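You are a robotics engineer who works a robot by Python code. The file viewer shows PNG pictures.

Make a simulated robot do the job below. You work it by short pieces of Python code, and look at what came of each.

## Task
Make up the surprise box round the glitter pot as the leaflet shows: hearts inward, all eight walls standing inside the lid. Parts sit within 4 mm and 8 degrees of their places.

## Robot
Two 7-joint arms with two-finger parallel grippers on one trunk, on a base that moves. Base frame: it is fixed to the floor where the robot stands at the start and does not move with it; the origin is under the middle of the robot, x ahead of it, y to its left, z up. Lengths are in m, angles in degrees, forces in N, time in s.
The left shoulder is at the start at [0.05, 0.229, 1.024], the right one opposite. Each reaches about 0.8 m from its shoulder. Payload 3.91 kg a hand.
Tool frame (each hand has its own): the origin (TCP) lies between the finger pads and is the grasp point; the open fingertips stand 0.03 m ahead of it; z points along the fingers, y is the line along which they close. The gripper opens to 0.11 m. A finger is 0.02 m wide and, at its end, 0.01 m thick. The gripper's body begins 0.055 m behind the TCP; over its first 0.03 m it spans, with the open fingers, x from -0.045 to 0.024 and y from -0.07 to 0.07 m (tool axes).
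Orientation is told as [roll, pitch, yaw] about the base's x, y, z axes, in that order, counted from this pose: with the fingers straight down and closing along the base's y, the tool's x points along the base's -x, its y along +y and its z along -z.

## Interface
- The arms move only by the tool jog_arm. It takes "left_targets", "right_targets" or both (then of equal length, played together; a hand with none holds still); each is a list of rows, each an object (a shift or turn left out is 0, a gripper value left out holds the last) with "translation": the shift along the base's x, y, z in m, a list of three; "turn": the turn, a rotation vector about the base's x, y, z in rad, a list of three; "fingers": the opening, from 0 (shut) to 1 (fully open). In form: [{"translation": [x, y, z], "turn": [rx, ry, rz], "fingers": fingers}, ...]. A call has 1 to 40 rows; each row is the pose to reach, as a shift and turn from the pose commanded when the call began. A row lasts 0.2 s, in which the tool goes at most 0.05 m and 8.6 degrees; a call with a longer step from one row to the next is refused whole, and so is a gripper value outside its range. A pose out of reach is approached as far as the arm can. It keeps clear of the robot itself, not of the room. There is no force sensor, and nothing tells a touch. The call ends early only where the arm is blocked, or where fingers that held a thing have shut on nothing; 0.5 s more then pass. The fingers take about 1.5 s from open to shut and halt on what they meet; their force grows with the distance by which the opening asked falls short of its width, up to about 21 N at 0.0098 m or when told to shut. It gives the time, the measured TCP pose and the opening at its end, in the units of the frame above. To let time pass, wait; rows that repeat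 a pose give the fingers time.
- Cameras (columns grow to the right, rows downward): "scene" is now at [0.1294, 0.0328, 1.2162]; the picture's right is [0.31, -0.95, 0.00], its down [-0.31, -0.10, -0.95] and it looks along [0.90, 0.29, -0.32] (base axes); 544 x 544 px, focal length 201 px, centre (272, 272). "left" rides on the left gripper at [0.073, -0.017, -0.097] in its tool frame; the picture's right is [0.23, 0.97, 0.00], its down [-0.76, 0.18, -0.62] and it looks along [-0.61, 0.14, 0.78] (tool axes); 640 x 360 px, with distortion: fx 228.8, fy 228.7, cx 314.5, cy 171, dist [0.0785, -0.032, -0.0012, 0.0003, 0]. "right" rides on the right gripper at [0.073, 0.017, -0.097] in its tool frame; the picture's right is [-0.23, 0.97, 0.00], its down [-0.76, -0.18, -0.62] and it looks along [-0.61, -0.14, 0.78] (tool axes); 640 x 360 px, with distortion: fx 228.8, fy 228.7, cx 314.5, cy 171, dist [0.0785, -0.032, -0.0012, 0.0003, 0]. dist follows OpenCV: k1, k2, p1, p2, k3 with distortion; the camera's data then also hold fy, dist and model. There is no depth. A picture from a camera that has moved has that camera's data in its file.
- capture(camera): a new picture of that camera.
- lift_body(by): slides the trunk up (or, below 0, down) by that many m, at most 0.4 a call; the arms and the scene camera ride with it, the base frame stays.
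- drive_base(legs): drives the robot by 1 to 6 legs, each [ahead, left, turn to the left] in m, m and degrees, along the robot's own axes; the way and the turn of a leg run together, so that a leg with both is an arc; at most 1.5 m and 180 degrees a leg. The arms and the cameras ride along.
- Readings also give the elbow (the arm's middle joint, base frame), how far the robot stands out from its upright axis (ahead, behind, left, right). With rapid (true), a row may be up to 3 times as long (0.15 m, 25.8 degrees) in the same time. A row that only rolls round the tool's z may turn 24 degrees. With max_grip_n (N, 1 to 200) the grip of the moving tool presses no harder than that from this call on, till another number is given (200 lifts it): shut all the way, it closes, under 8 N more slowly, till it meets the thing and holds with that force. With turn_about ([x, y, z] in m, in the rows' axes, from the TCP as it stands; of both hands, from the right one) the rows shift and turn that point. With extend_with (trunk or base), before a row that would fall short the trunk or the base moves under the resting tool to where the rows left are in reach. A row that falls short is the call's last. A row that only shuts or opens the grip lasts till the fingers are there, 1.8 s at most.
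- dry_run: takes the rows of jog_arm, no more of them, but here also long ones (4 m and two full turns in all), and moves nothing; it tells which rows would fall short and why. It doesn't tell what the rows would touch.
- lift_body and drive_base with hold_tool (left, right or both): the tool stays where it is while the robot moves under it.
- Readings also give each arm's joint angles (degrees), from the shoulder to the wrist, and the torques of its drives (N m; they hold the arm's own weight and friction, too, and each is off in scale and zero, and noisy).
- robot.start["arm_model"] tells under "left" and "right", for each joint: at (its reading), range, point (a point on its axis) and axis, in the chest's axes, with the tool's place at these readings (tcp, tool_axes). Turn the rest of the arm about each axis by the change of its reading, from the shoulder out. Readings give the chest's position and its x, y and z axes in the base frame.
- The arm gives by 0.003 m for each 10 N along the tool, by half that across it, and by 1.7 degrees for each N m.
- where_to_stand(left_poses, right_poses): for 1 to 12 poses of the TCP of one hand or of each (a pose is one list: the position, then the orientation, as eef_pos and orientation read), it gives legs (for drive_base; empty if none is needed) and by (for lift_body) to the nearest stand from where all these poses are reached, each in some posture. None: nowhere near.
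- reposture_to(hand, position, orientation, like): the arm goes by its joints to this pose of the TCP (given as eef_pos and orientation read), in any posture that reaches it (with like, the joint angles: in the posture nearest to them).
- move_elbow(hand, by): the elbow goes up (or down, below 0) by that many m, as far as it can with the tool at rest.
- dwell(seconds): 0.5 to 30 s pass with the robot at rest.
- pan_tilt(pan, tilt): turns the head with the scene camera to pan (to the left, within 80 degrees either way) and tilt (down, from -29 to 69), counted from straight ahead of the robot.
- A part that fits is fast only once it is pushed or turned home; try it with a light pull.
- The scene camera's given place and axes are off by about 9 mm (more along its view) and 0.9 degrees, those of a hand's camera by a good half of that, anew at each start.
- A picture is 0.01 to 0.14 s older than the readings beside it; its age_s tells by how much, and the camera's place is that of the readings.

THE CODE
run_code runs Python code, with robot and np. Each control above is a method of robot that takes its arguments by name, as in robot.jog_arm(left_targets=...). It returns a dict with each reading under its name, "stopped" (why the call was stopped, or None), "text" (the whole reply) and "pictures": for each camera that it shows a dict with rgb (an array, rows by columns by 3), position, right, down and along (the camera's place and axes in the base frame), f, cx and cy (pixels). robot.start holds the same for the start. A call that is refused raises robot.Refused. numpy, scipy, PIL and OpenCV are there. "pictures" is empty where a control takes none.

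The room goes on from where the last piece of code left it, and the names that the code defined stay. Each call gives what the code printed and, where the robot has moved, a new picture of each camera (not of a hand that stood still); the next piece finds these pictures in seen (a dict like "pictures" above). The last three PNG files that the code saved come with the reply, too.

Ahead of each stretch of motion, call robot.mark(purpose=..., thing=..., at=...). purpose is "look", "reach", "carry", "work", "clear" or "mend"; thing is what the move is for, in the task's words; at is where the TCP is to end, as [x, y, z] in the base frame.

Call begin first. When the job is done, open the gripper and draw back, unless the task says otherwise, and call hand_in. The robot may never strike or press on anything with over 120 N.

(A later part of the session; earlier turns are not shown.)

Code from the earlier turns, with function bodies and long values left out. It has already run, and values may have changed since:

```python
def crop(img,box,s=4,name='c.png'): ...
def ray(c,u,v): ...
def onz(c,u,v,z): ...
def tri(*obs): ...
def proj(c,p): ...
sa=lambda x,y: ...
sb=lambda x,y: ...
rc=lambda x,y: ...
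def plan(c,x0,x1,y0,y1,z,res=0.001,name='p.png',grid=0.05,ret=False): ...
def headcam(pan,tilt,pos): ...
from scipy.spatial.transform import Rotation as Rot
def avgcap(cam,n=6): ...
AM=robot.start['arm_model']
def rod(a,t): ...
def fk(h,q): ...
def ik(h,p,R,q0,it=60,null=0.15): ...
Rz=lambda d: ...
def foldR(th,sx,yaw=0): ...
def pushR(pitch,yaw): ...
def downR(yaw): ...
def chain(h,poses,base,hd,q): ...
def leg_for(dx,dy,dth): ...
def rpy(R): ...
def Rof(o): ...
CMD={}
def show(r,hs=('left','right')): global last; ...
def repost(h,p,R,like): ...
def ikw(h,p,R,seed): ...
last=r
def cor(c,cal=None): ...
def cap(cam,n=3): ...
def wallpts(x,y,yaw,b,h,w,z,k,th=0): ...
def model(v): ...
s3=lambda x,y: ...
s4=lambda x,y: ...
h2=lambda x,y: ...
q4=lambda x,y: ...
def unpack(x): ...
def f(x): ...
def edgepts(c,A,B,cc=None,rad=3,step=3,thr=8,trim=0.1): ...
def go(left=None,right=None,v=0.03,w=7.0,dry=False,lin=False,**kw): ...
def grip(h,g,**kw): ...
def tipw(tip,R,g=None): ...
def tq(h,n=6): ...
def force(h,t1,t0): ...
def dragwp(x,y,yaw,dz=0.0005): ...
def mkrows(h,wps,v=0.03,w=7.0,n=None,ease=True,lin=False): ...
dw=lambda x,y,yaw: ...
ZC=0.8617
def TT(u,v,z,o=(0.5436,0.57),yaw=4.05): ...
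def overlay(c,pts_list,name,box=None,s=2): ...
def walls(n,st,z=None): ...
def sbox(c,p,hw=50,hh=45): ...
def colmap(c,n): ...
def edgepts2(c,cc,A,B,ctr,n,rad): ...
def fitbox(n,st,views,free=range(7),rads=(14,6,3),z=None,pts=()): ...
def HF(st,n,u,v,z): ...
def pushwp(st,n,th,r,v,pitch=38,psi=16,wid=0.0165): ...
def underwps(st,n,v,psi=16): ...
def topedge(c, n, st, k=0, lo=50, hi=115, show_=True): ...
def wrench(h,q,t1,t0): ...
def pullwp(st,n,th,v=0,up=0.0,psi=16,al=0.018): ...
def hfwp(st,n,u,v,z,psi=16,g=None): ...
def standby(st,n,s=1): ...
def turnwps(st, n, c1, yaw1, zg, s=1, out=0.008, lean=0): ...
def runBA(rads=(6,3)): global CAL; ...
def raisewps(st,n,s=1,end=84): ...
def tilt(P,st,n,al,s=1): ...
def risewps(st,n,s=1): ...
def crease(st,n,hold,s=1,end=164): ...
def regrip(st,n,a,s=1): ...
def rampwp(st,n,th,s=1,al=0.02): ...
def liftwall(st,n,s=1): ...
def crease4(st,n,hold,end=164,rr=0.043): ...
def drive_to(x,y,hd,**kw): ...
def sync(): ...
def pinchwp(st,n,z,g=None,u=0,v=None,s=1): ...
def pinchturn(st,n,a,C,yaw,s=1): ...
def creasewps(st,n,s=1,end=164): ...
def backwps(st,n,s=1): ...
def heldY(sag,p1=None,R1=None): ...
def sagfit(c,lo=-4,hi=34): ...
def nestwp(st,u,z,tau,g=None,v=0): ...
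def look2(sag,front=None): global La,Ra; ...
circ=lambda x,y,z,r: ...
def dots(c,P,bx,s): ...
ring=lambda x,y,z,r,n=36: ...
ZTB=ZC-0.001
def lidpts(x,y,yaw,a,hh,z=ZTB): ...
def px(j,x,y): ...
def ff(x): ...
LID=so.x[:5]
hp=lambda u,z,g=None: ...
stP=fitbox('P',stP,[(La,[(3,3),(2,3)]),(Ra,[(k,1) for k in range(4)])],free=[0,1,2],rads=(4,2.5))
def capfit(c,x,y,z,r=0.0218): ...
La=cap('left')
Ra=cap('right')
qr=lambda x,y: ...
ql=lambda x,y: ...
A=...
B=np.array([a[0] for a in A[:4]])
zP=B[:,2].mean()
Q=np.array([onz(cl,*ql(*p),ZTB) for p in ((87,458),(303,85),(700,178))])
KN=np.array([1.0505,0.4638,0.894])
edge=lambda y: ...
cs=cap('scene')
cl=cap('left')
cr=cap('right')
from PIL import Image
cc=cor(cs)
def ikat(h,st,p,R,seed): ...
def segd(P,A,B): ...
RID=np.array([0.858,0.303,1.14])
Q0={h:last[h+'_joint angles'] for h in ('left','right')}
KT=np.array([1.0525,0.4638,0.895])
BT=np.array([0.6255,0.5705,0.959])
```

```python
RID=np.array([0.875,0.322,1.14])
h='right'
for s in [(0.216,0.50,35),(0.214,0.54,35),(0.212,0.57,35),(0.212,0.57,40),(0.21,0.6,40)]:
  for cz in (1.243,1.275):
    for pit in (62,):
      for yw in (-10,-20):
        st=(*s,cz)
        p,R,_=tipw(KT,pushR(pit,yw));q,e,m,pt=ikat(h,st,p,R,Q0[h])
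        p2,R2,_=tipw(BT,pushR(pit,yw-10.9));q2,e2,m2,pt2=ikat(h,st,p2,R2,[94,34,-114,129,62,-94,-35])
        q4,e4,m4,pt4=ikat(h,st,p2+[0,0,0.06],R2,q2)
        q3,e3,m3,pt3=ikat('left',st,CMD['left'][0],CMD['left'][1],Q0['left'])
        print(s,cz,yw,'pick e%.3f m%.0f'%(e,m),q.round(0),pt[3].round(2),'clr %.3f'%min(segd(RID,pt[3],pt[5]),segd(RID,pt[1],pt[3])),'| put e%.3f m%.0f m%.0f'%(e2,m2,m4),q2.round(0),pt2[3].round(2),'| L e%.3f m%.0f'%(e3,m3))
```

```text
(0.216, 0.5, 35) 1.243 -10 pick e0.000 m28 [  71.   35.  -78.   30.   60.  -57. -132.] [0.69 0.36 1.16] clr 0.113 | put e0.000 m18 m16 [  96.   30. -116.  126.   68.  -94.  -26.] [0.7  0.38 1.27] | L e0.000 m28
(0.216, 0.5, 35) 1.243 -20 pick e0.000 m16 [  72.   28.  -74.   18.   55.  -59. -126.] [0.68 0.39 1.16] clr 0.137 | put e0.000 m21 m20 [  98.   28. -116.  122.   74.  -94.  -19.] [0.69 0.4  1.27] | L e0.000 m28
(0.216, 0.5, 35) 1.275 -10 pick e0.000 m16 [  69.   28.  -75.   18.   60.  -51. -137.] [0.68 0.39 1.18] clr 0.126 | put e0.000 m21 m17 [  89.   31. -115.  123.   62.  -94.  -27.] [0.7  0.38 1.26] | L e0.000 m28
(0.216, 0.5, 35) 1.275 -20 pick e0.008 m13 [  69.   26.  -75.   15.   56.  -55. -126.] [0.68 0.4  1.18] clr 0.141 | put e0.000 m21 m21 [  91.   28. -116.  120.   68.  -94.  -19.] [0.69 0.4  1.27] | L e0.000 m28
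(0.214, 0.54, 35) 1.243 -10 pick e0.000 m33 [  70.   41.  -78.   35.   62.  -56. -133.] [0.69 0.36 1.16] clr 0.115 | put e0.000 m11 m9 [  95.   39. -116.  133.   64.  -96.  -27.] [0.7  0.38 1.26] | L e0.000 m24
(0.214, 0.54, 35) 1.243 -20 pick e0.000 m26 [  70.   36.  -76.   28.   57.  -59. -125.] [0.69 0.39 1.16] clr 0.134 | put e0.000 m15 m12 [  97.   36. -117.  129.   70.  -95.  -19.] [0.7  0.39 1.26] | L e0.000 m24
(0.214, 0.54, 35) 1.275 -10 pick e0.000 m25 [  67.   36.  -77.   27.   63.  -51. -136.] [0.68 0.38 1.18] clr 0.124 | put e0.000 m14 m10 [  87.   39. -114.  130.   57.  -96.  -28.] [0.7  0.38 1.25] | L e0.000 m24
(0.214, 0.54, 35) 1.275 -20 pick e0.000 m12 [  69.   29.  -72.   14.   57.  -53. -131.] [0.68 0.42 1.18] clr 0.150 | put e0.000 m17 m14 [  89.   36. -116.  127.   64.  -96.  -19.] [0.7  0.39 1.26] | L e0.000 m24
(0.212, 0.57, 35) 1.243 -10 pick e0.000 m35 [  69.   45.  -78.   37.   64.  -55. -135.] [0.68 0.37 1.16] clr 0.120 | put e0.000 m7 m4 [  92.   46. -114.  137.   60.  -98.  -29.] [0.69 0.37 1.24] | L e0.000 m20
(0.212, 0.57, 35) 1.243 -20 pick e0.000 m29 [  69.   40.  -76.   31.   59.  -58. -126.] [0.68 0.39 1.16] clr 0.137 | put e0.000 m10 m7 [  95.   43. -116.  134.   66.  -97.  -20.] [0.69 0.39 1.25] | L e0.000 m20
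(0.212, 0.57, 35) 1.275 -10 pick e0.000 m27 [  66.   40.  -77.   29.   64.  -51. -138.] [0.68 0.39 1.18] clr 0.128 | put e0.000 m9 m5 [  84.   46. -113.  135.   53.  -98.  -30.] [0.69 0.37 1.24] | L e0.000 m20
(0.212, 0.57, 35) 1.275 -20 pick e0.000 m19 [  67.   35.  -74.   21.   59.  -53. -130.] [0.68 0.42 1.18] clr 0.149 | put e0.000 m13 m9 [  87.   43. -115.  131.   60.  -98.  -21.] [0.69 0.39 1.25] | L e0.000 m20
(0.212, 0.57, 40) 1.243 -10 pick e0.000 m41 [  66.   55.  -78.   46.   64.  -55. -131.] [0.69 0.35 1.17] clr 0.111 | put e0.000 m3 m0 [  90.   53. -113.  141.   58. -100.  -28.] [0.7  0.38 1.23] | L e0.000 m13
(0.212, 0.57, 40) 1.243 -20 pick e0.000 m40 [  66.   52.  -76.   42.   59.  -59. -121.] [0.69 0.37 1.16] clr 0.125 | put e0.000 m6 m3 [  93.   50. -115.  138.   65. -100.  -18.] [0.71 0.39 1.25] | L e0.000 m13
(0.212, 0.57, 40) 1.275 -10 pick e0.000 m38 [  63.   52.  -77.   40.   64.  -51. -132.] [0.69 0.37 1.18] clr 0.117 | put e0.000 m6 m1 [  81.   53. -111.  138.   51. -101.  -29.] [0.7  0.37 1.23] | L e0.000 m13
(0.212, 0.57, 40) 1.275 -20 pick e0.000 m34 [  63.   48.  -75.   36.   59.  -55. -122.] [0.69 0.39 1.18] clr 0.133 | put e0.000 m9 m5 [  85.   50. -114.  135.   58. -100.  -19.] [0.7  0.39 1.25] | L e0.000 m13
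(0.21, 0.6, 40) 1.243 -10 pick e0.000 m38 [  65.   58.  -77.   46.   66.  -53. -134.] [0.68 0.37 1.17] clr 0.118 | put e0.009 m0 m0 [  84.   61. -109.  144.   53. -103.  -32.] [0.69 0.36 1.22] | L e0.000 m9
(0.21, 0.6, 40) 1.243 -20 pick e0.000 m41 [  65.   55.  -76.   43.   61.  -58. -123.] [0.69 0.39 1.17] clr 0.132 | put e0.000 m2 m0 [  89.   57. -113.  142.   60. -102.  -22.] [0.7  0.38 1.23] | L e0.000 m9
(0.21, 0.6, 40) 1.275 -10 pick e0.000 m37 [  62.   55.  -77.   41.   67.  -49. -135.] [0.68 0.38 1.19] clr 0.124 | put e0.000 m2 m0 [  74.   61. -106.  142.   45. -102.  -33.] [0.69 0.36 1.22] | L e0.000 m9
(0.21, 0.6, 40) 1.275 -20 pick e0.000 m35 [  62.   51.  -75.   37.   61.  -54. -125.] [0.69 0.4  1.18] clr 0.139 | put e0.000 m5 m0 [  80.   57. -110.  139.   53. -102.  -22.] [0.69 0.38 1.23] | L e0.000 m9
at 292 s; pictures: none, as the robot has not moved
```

```python
RL=pushR(62,-10)
robot.mark(purpose='reach',thing='lid',at=[1.04,0.466,0.921])
go(right=[((0.635,0.567,1.045),downR(143),0.45),((0.72,0.545,1.06),RL,0.42)],v=0.035)
old={h:CMD[h] for h in CMD}
r=drive_to(0.216,0.51,35,hold_tool='both');print(r['text'][:300])
sync()
for h in CMD: print(h,CMD[h][0]-old[h][0])
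print(last['right_elbow'],last['left_elbow'],last['stands out'])
```

```text
t 294.2 stopped None chest z 1.2428
right [0.7206, 0.5445, 1.0618] [0.2, 27.8, 169.9] w 0.0476 q [87.9, 1.2, -89.1, 57.5, 60.4, -84.6, -99.7] tq [16.31, 0.04, 6.09, 0.53, -0.32, 0.05, 0.1]
   err mm [ 0.6 -0.5  1.8] deg [-0.14  0.23 -0.19]
[0.2198, 0.514, 34.5]
t 297.9 stopped None chest z 1.2438
left [0.6352, 0.7478, 1.0263] [-0.2, -0.2, -175.6] w 0.0606 q [87.0, 4.7, -90.7, 76.1, -92.9, 88.6, 41.2] tq [14.68, -0.1, 6.3, 0.67, 0.03, 0.09, -0.05]
   err mm [  54.2 -269.8   -0.4] deg [  0.14   0.25 -22.7 ]
right [0.7239, 0.5405, 1.0612] [-0.5, 28.0, 169.5] w 0.0476 q [87.4, 55.6, -90.0, 124.9, 61.6, -100.1, -67.7] tq [10.38, 0.45, 6.59, 0.32, -0.3, -0.26, 0.09]
   err mm [ -17.6 -321.     1.2] deg [  0.44   0.01 -22.37]
time_s: 297.9
left_eef_pos: [0.6352, 0.7478, 1.0263]
left_orientation: [-0.2, -0.2, -175.6]
left_grip_width: 0.0606
left_joint angles: [87.0, 4.7, -90.7, 76.1, -92.9, 88.6, 41.2]
left_joint torques: [14.68, -0.1, 6.3, 0.67, 0.03, 0.09, -0.05]
left_elbow: [0.3833, 0.9103, 1.2252]
right_eef_pos: [0.72
right [ 0.0039 -0.0045  0.0012]
left [ 0.0052 -0.0022 -0.0004]
[0.6907, 0.2615, 1.2352] [0.3833, 0.9103, 1.2252] [0.571, 0.295, 0.295, 0.532]
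at 298 s; pictures: scene, right, left
```

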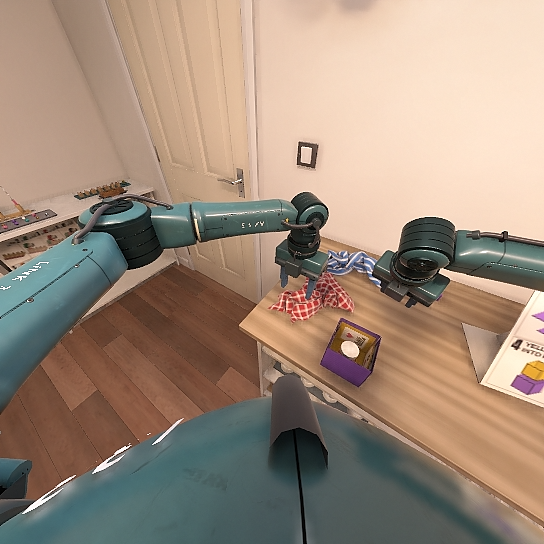

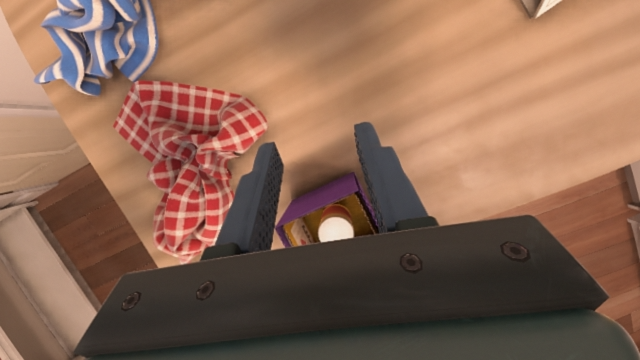

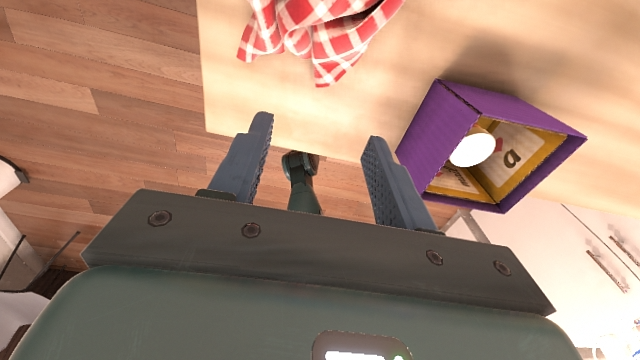

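```python
cs2=cap('scene'); cl2=cap('left'); cr2=cap('right')
print(stP)
overlay(cl2,walls('P',stP),'l.png',(380,60,620,230),5)
overlay(cs2,walls('P',stP),'s.png',(300,300,400,400),9)
overlay(cr2,walls('P',stP),'r.png',(260,160,400,260),8)
PRE=np.array([1.0,0.473,1.0])
go(right=[((0.87,0.505,1.05),RL,0.42),(PRE,RL,0.42),tipw(KT,RL)],dry=True)
q=last['right_joint angles'];st=(*last['robot x, y, heading'],1.2438)
for p in [(0.8,0.525,1.055),(0.87,0.505,1.05),(0.94,0.49,1.03),PRE,tipw(KT,RL)[0]]:
    q,e,m,pt=ikat('right',st,np.array(p),RL,q);print(q.round(0),round(e,4),round(m),pt[3].round(3),pt[5].round(3),'clr %.3f'%segd(RID,pt[3],pt[5]))
```

```text
[ 0.6239  0.571   5.0634 90.     89.8    90.     90.    ]
14 every row is in reach
[ 91.  59. -95. 112.  61. -90. -81.] 0.0 25 [0.681 0.242 1.244] [0.712 0.54  1.223] clr 0.209
[ 86.  60. -89.  99.  60. -85. -94.] 0.0 30 [0.679 0.238 1.232] [0.782 0.52  1.218] clr 0.177
[  81.   56.  -85.   82.   59.  -78. -107.] 0.0 37 [0.684 0.257 1.216] [0.852 0.505 1.198] clr 0.138
[  77.   50.  -82.   62.   59.  -70. -118.] 0.0 45 [0.691 0.287 1.199] [0.912 0.488 1.168] clr 0.107
[  70.   37.  -78.   34.   60.  -57. -131.] 0.0 32 [0.69 0.35 1.16] [0.951 0.482 1.089] clr 0.110
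at 298 s; pictures: scene, l.png, s.png, r.png
```

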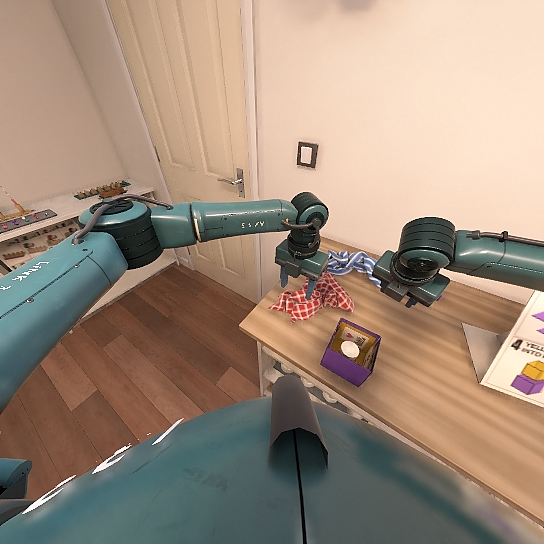

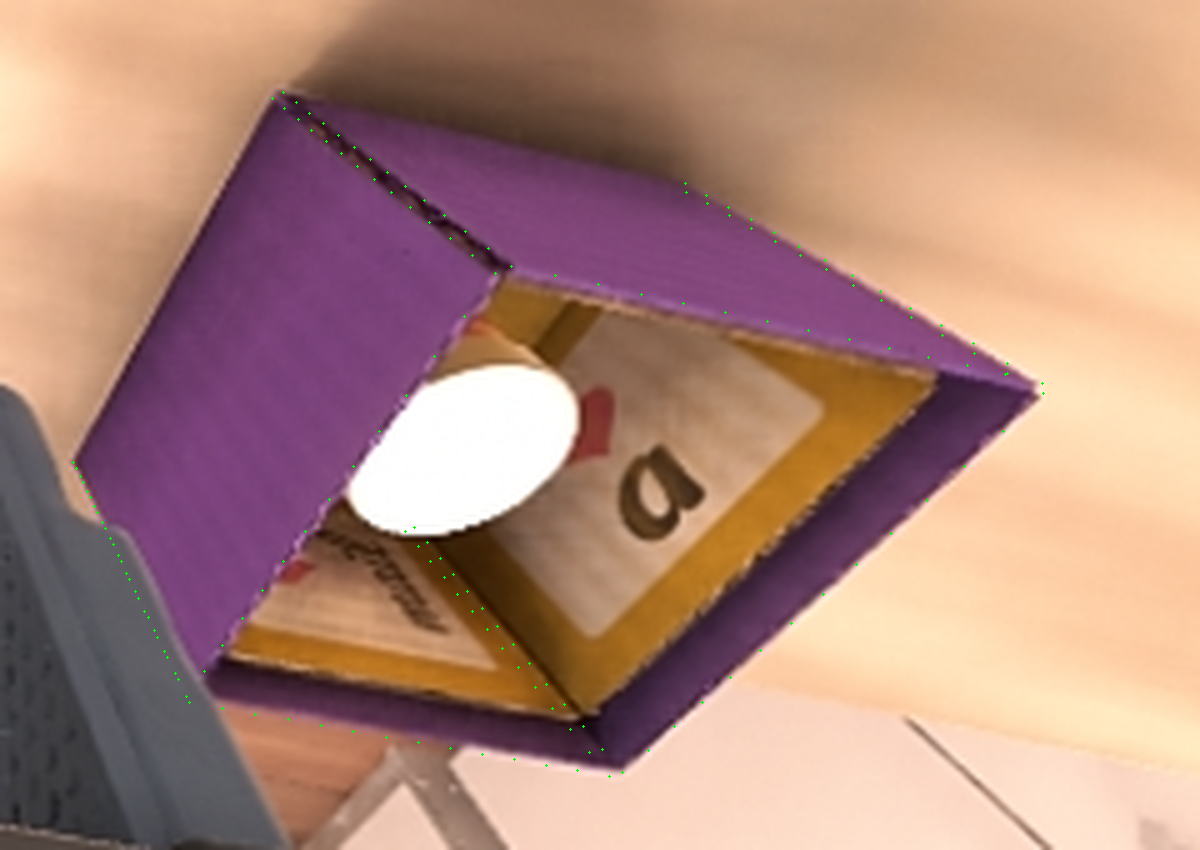

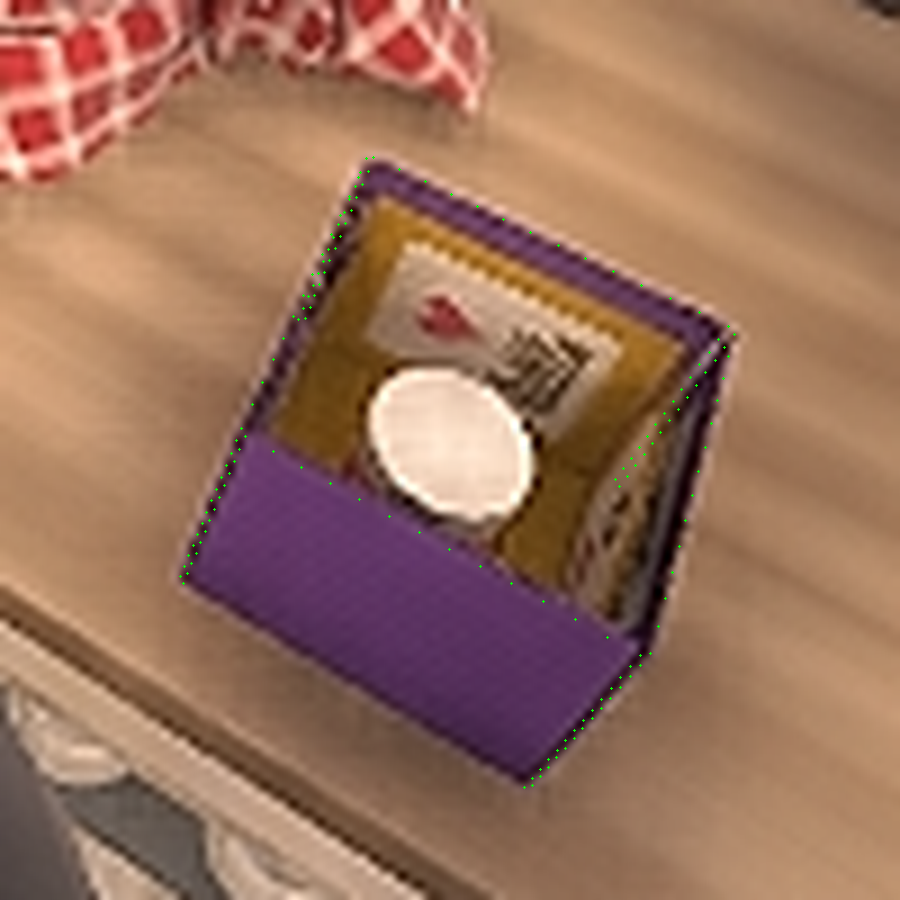

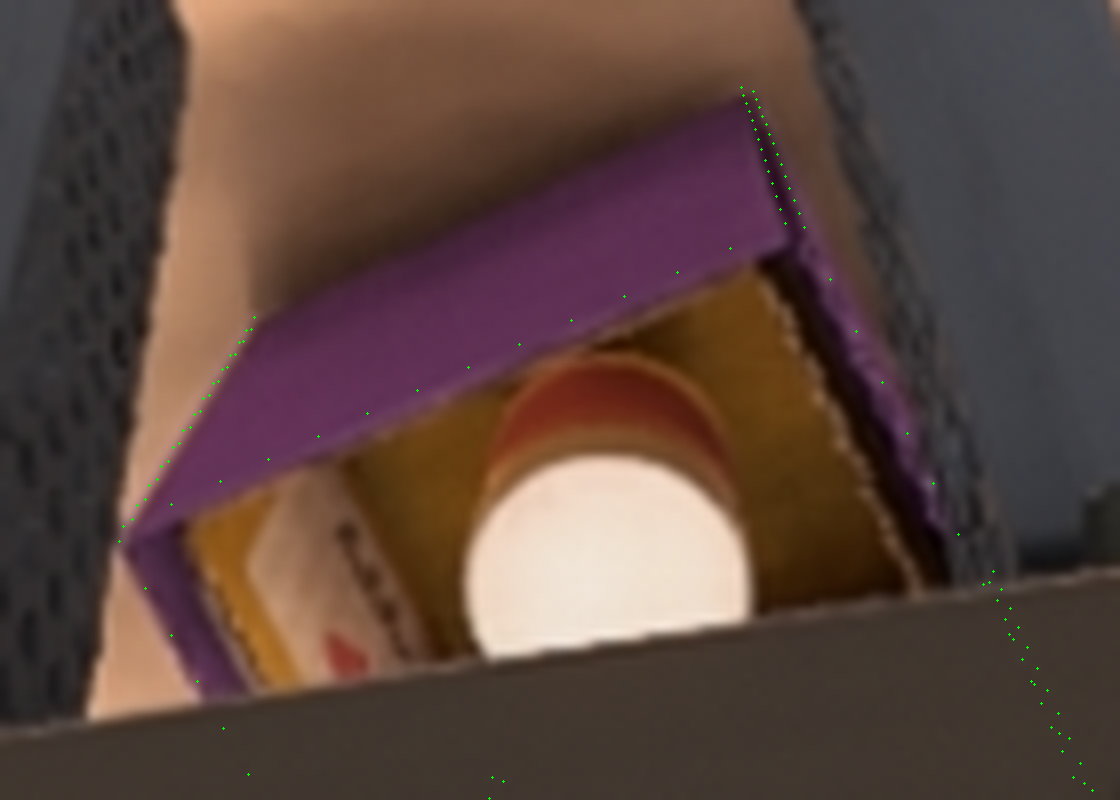

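```python
robot.mark(purpose='reach',thing='lid',at=[1.04,0.466,0.921])
PRE=np.array([1.02,0.475,0.985])
go(right=[((0.88,0.52,1.055),RL,0.42),(PRE,RL,0.42)],v=0.036)
print(last['right_elbow'])
cr3=cap('right');cs3=cap('scene')
L=lidpts(*LID)
overlay(cr3,[L[[4,5,6,7,4]],L[[0,1,2,3,0]]],'r.png',(200,0,480,220),4.5)
crop(cs3['rgb'],(344,180,544,380),5,'s.png')
```

```text
t 300.3 stopped None chest z 1.244
right [1.0204, 0.4766, 0.9847] [0.2, 28.1, 170.4] w 0.0476 q [80.0, 45.9, -89.8, 52.8, 64.3, -64.2, -120.9] tq [14.15, 2.22, 5.18, 0.85, -0.37, 0.22, 0.25]
   err mm [ 0.4  1.6 -0.3] deg [-0.19 -0.07  0.31]
[0.6967, 0.3096, 1.2042]
at 300 s; pictures: scene, right, r.png, s.png
```

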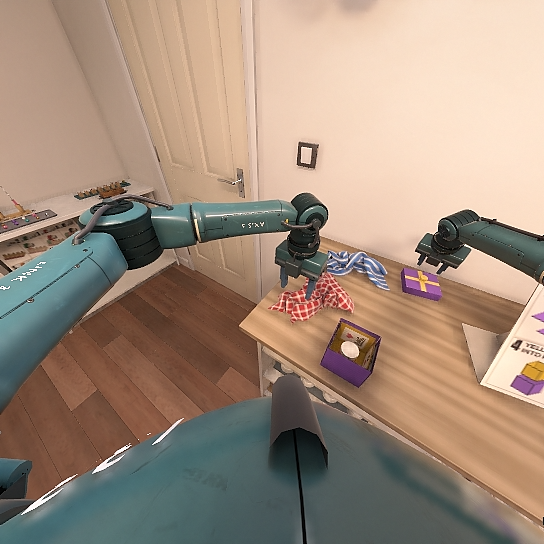

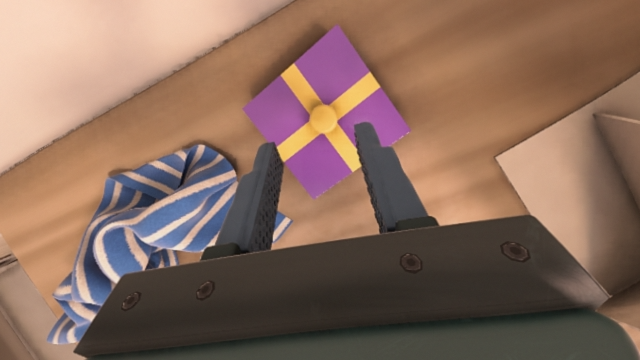

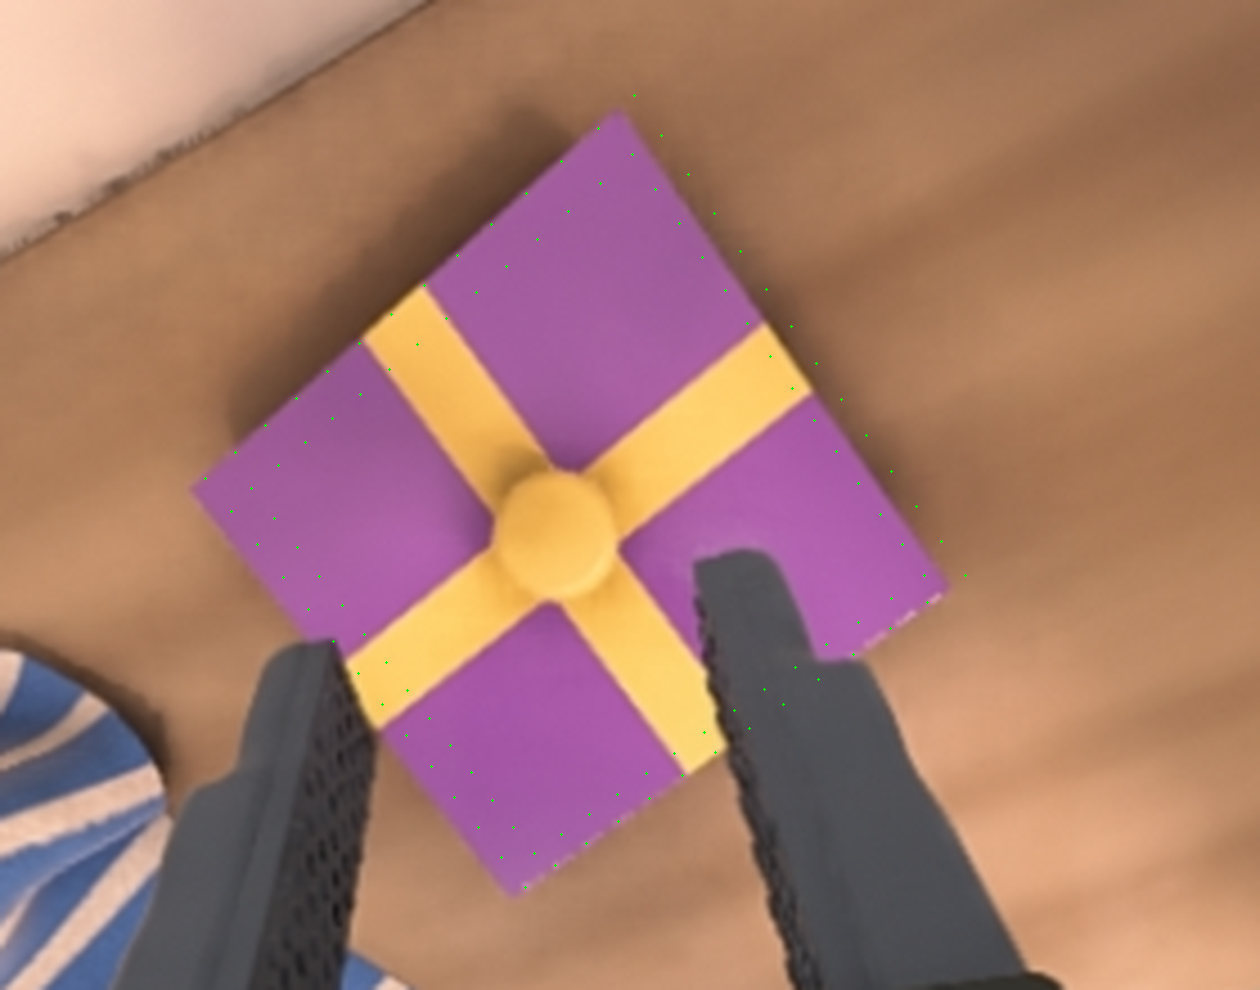

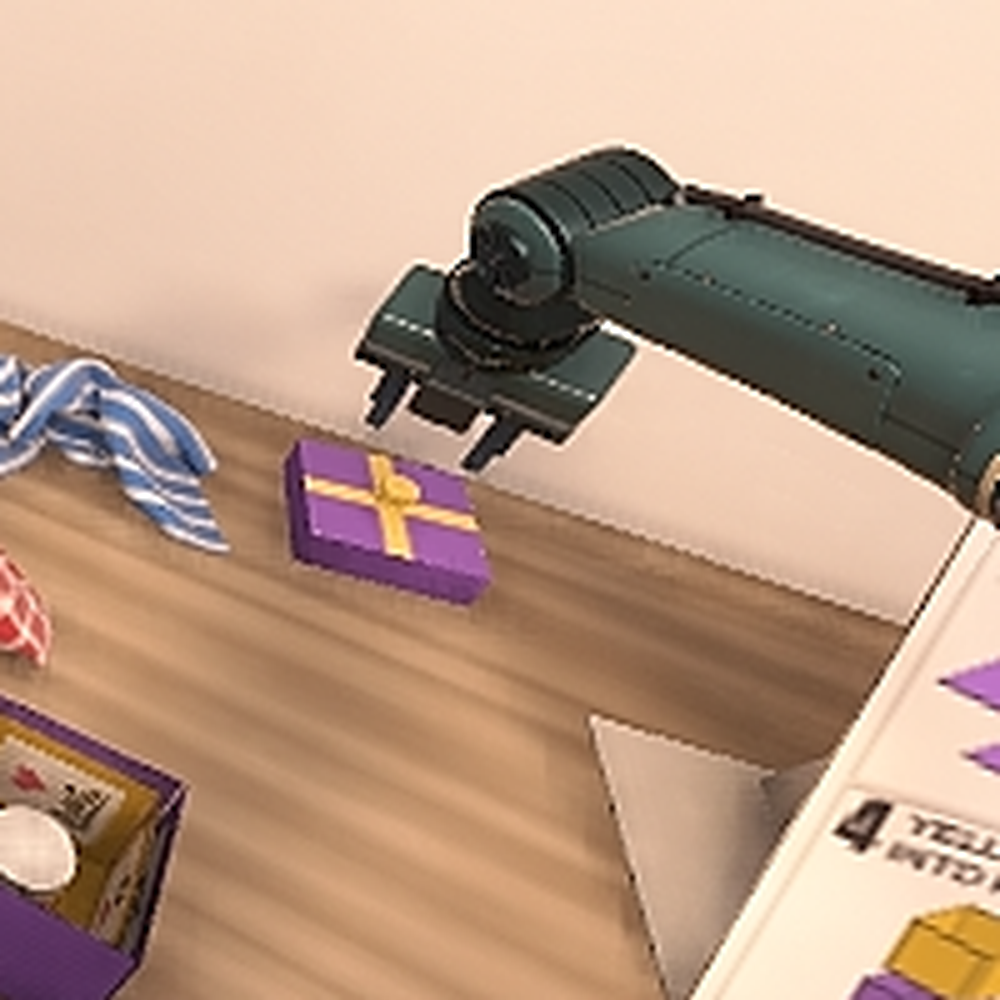

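```python
cc=cor(cr3);ccs=cor(cs3)
uv=np.array([(514,900),(951,589),(618,105),(188,488)])/4.5+[200,0]
P=np.array([onz(cc,*u,0.888) for u in uv]);print(P,P.mean(0),np.linalg.norm(P-np.roll(P,1,0),axis=1))
d=(P[2]-P[1])+(P[3]-P[0]);e=(P[0]-P[1])+(P[3]-P[2]);print(np.degrees(np.arctan2(d[1],d[0])),np.degrees(np.arctan2(e[1],e[0]))-90)
k=np.array([556,535])/4.5+[200,0];print('knob',onz(cc,*k,0.904),onz(cc,*(k+[62/4.5,0]),0.904)-onz(cc,*k,0.904))
print('wall',onz(cc,200,265/4.5,ZTB),onz(cc,200+435/4.5,0,ZTB),cc['position'])
us=np.array([(309,536),(490,576),(467,480),(300,439)])/5+[344,180]
for a,b in zip(uv,us): print(tri((cc,*a),(ccs,*b)))
print(KN)
crop(cs3['rgb'],(395,258,450,308),18,'s.png')
crop(cr3['rgb'],(295,90,355,150),16,'r.png')
```

```text
[[0.9814 0.5047 0.888 ]
 [1.0116 0.3997 0.888 ]
 [1.1177 0.4296 0.888 ]
 [1.0877 0.5354 0.888 ]] [1.0496 0.4674 0.888 ] [0.1106 0.1092 0.1102 0.1099]
15.917649666999555 15.927607400642358
knob [1.0499 0.4672 0.904 ] [-0.0044 -0.0108  0.    ]
wall [1.1526 0.564  0.8607] [1.1605 0.4537 0.8607] [1.0396 0.4593 1.1038]
(array([0.9814, 0.5052, 0.8875]), [0.0004, 0.0004])
(array([1.0122, 0.4018, 0.8921]), [0.0009, 0.0009])
(array([1.1175, 0.4277, 0.8877]), [0.0019, 0.0019])
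(array([1.0873, 0.5346, 0.8892]), [0.0003, 0.0003])
[1.0505 0.4638 0.894 ]
at 300 s; pictures: s.png, r.png
```

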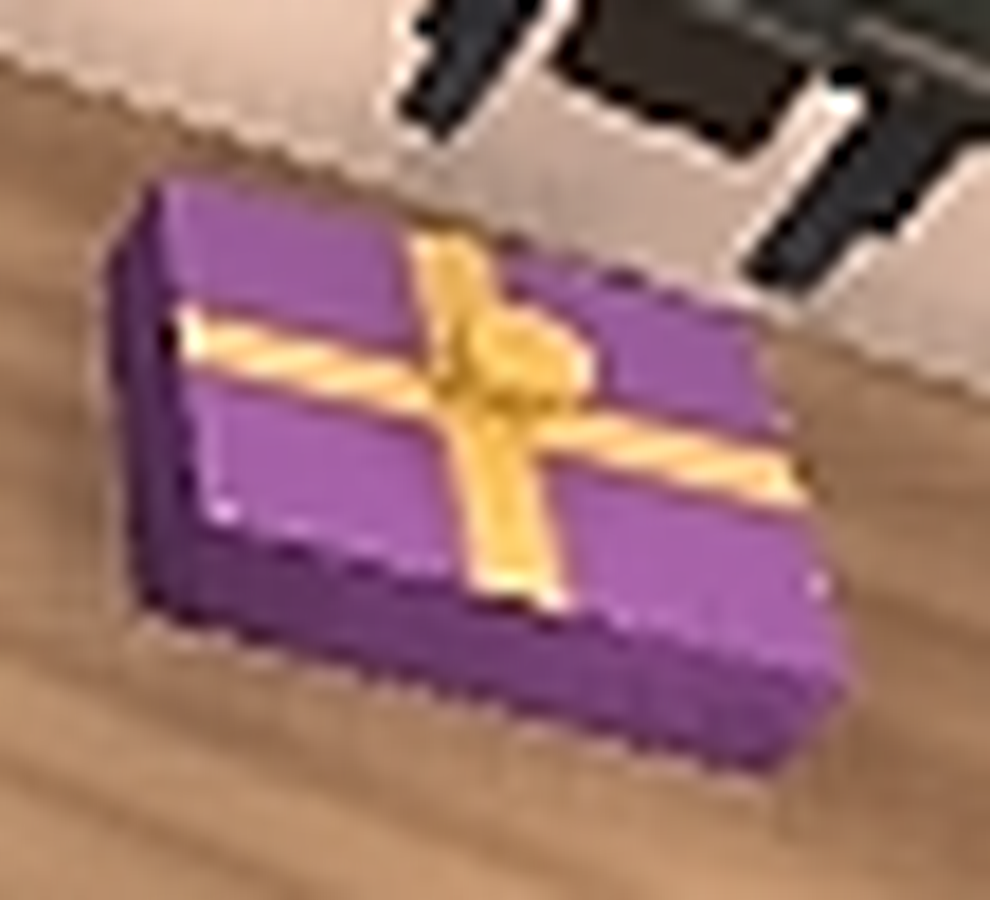

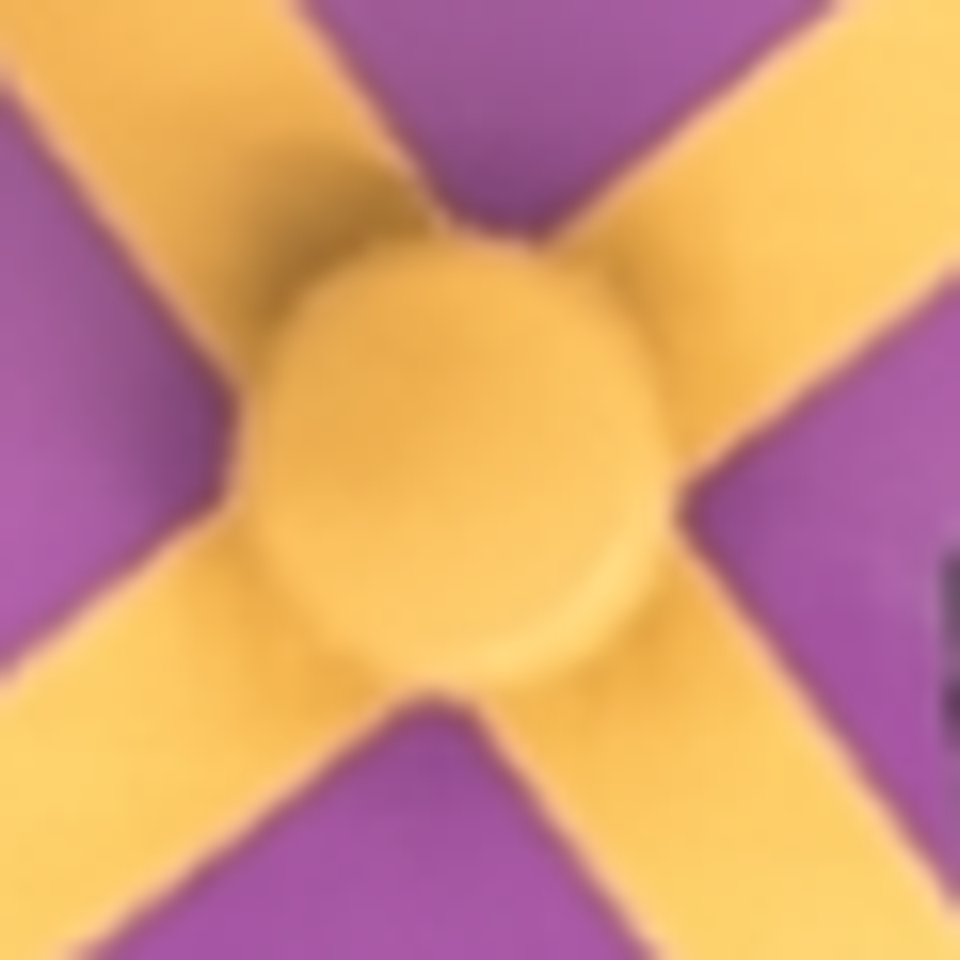

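```python
LID=[1.0497,0.4673,15.92,0.055,0.0274]
KT=np.array([1.0497,0.4673,0.8955])+Rz(-10)@[0.0035,0,0]
w=tipw(KT+[0,-0.0008,0],RL,0.38)
robot.mark(purpose='reach',thing='lid',at=[float(a) for a in w[0]])
go(right=[(w[0]+[-0.004,0.001,0.025],RL,0.39),w],v=0.018)
print(last['right_elbow'],np.array(last['right_eef_pos'])+0.03*Rof(last['right_orientation'])[:,2],KT)
cr4=cap('right');cs4=cap('scene')
L=lidpts(*LID)
overlay(cr4,[L[[4,5,6,7,4]]],'r.png',(170,0,470,260),4)
crop(cs4['rgb'],(364,200,544,340),6,'s.png')
```

```text
t 302.0 stopped None chest z 1.244
right [1.0382, 0.4681, 0.9229] [0.2, 28.1, 170.3] w 0.0416 q [73.2, 38.1, -87.8, 35.5, 66.4, -55.1, -128.4] tq [14.92, 2.5, 3.77, 0.82, -0.29, 0.31, 0.2]
   err mm [-1.1 -0.2  0.9] deg [-0.19 -0.07  0.21]
[0.696, 0.3474, 1.169] [1.0521 0.4656 0.8964] [1.0531 0.4667 0.8955]
at 302 s; pictures: scene, right, r.png, s.png
```

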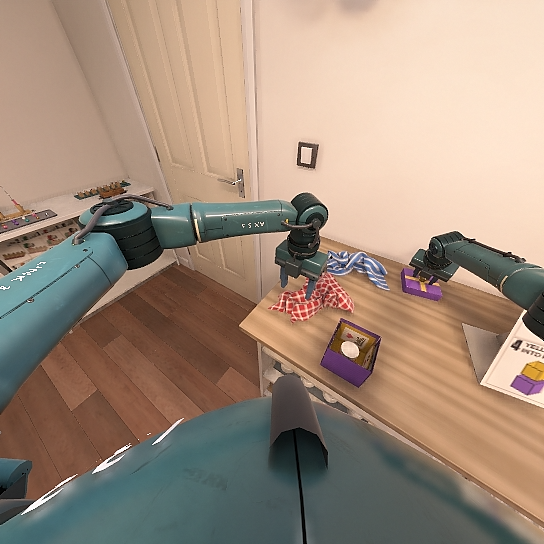

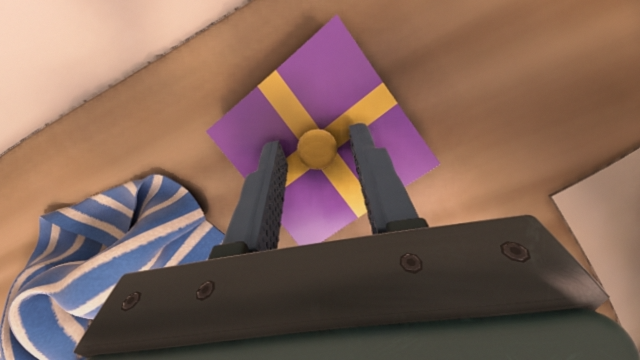

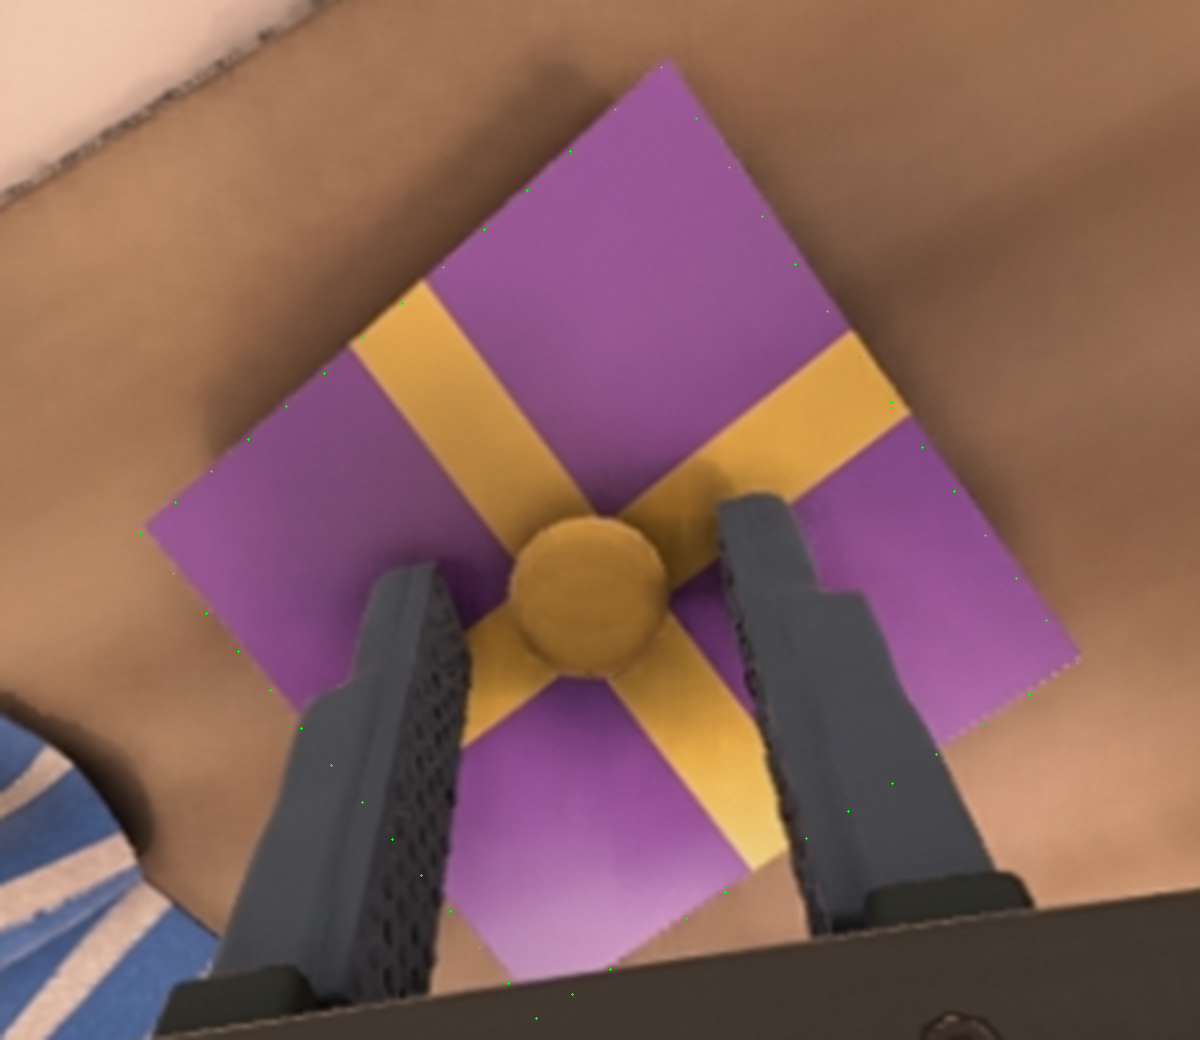

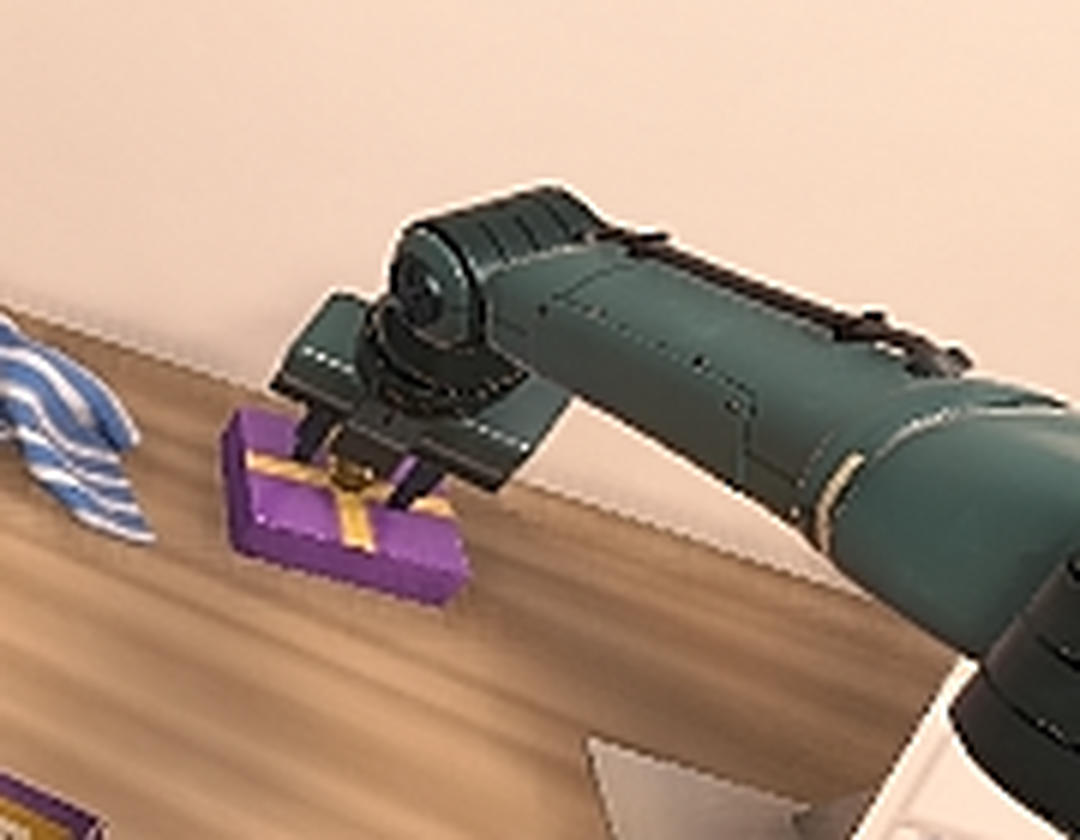

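```python
T_open=(np.array(last['right_eef_pos']),Rof(last['right_orientation']))
grip('right',0.0,max_grip_n=15)
cr5=cap('right')
T_shut=(np.array(last['right_eef_pos']),Rof(last['right_orientation']))
overlay(cr5,[L[[4,5,6,7,4]]],'r.png',(170,0,470,260),4);
```

```text
t 303.5 stopped None chest z 1.244
right [1.0383, 0.468, 0.9227] [0.2, 28.1, 170.3] w 0.0227 q [73.2, 38.1, -87.8, 35.5, 66.4, -55.0, -128.3] tq [15.07, 2.61, 3.64, 0.62, -0.16, 0.2, 0.21]
   err mm [-1.  -0.3  0.7] deg [-0.19 -0.07  0.21]
at 304 s; pictures: scene, right, r.png
```

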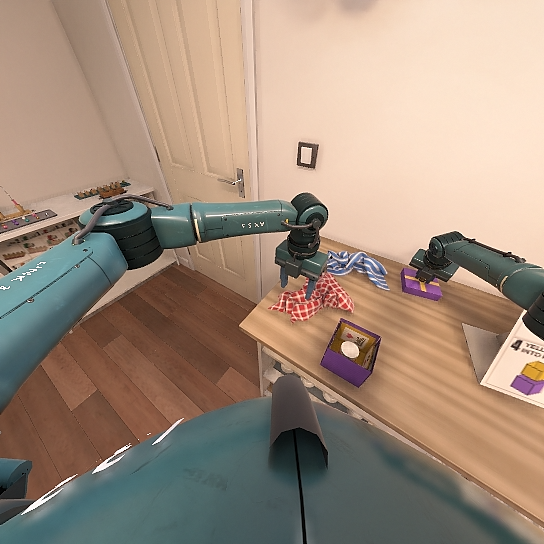

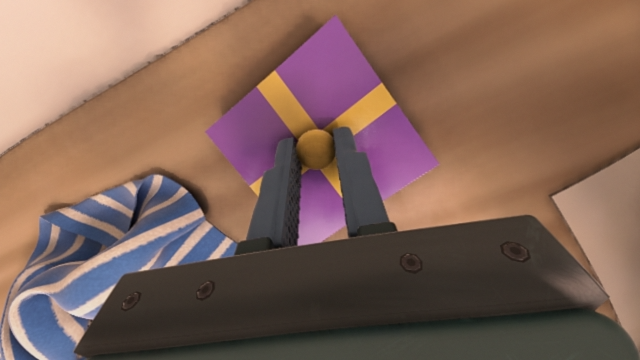

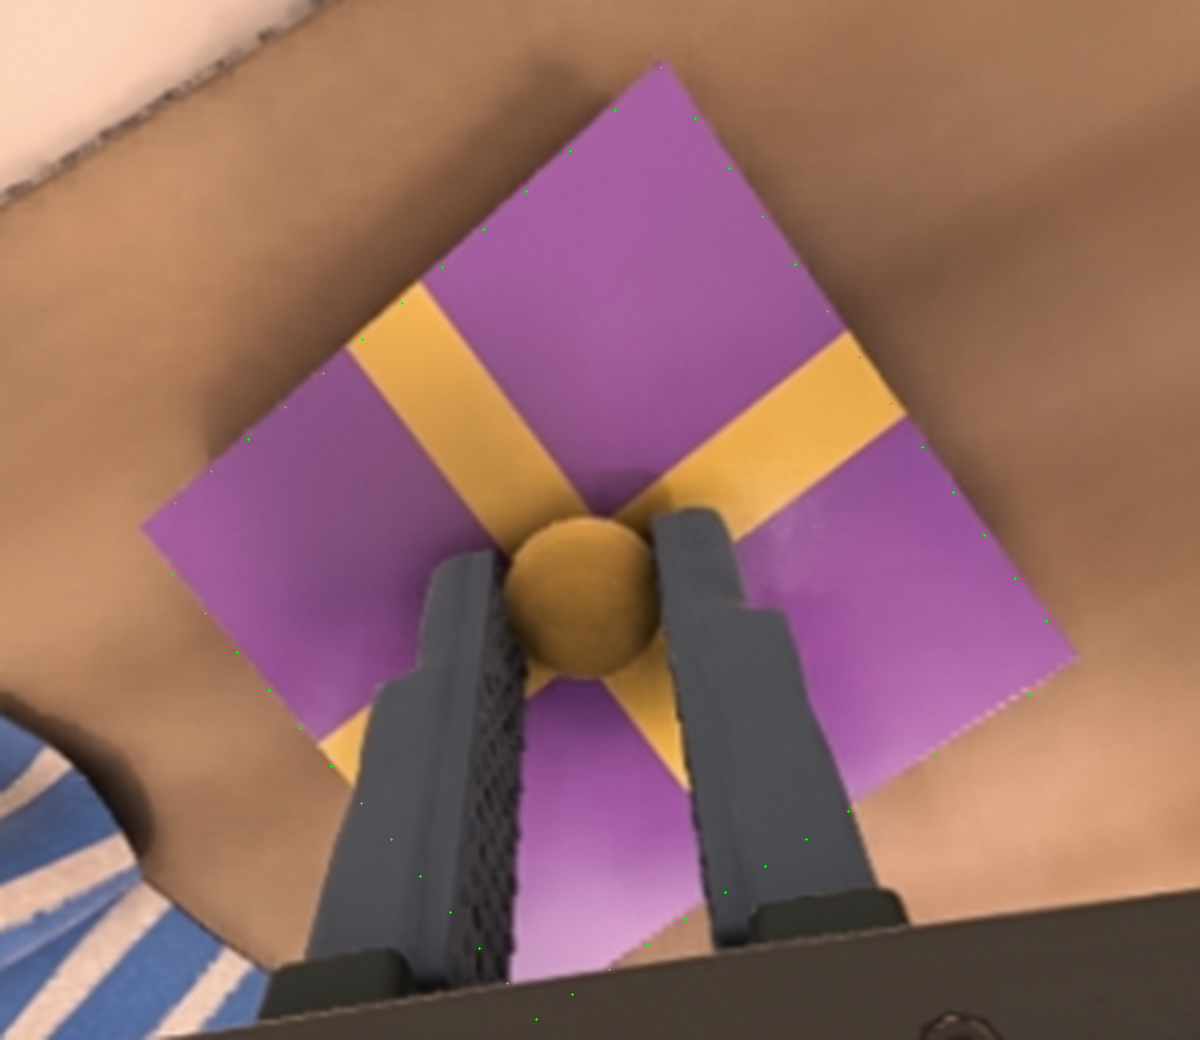

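```python
def lidC(c,R,a=0.055,hh=0.0274):
    B=np.array([[-a,a,0],[-a,-a,0],[a,-a,0],[a,a,0]]);return np.r_[B-[0,0,hh],B]@R.T+c
cc=cor(cr5);uv=np.array([(1079,657),(661,58),(139,526)])/4+[170,0]
P=np.array([onz(cc,*u,0.888) for u in uv]);c0=(P[0]+P[2])/2;d=P[2]-P[0];y0=np.degrees(np.arctan2(d[1],d[0]))-45
print(c0,y0,np.linalg.norm(d)/2**.5)
pH=T_shut[1].T@(c0-T_shut[0]);RH=T_shut[1].T@Rz(y0)
def forlid(c,yaw):
    R=Rz(yaw)@RH.T;return (np.array(c)-R@pH,R,None)
w=forlid([0.6237,0.5707,0.951+0.0274+0.018],5.0)
robot.mark(purpose='carry',thing='lid',at=[float(a) for a in forlid([0.6237,0.5707,0.9525],5.0)[0]])
p=CMD['right'][0]
go(right=[(p+[-0.003,0.001,0.03],RL,None),forlid([0.99,0.487,0.99],14),forlid([0.80,0.535,1.025],8),forlid([0.66,0.565,1.02],5.2),w],left=[((0.64,0.778,1.01),downR(185),None)],v=0.028)
cr6=cap('right');cl6=cap('left');cs6=cap('scene')
def lidnow():
    R=Rof(last['right_orientation']);return np.array(last['right_eef_pos'])+R@pH,R@RH
c,R=lidnow();print(c,np.degrees(Rot.from_matrix(R).as_rotvec()))
L=lidC(c,R);PL=[L[[4,5,6,7,4]],L[[0,1,2,3,0]]]
overlay(cr6,PL[:1],'r.png',(170,0,470,260),4);overlay(cl6,PL+walls('P',stP),'l.png',(400,60,640,260),5);overlay(cs6,PL+walls('P',stP),'s.png',(300,290,410,400),9);
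```

```text
[1.0508 0.4668 0.888 ] 15.832081671870057 0.11011452537300868
t 308.0 stopped None chest z 1.2429
left [0.6413, 0.7767, 1.0096] [-0.4, -0.1, -175.1] w 0.0606 q [85.5, 6.7, -91.5, 73.4, -93.9, 87.0, 37.2] tq [15.03, 0.21, 6.21, 0.93, -0.02, 0.1, -0.05]
   err mm [ 1.3 -1.3 -0.4] deg [ 0.39  0.13 -0.1 ]
right [0.6117, 0.5772, 1.0294] [0.0, 28.2, 159.2] w 0.0227 q [98.2, 33.8, -108.1, 130.1, 73.2, -100.1, -28.3] tq [9.99, 0.71, 5.86, 0.82, -0.13, -0.46, 0.08]
   err mm [ 0.   3.  -1.7] deg [ 0.13 -0.16 -0.17]
[0.6238 0.5737 0.9947] [ 0.1228 -0.1614  4.8264]
at 308 s; pictures: scene, right, left, r.png, l.png, s.png
```

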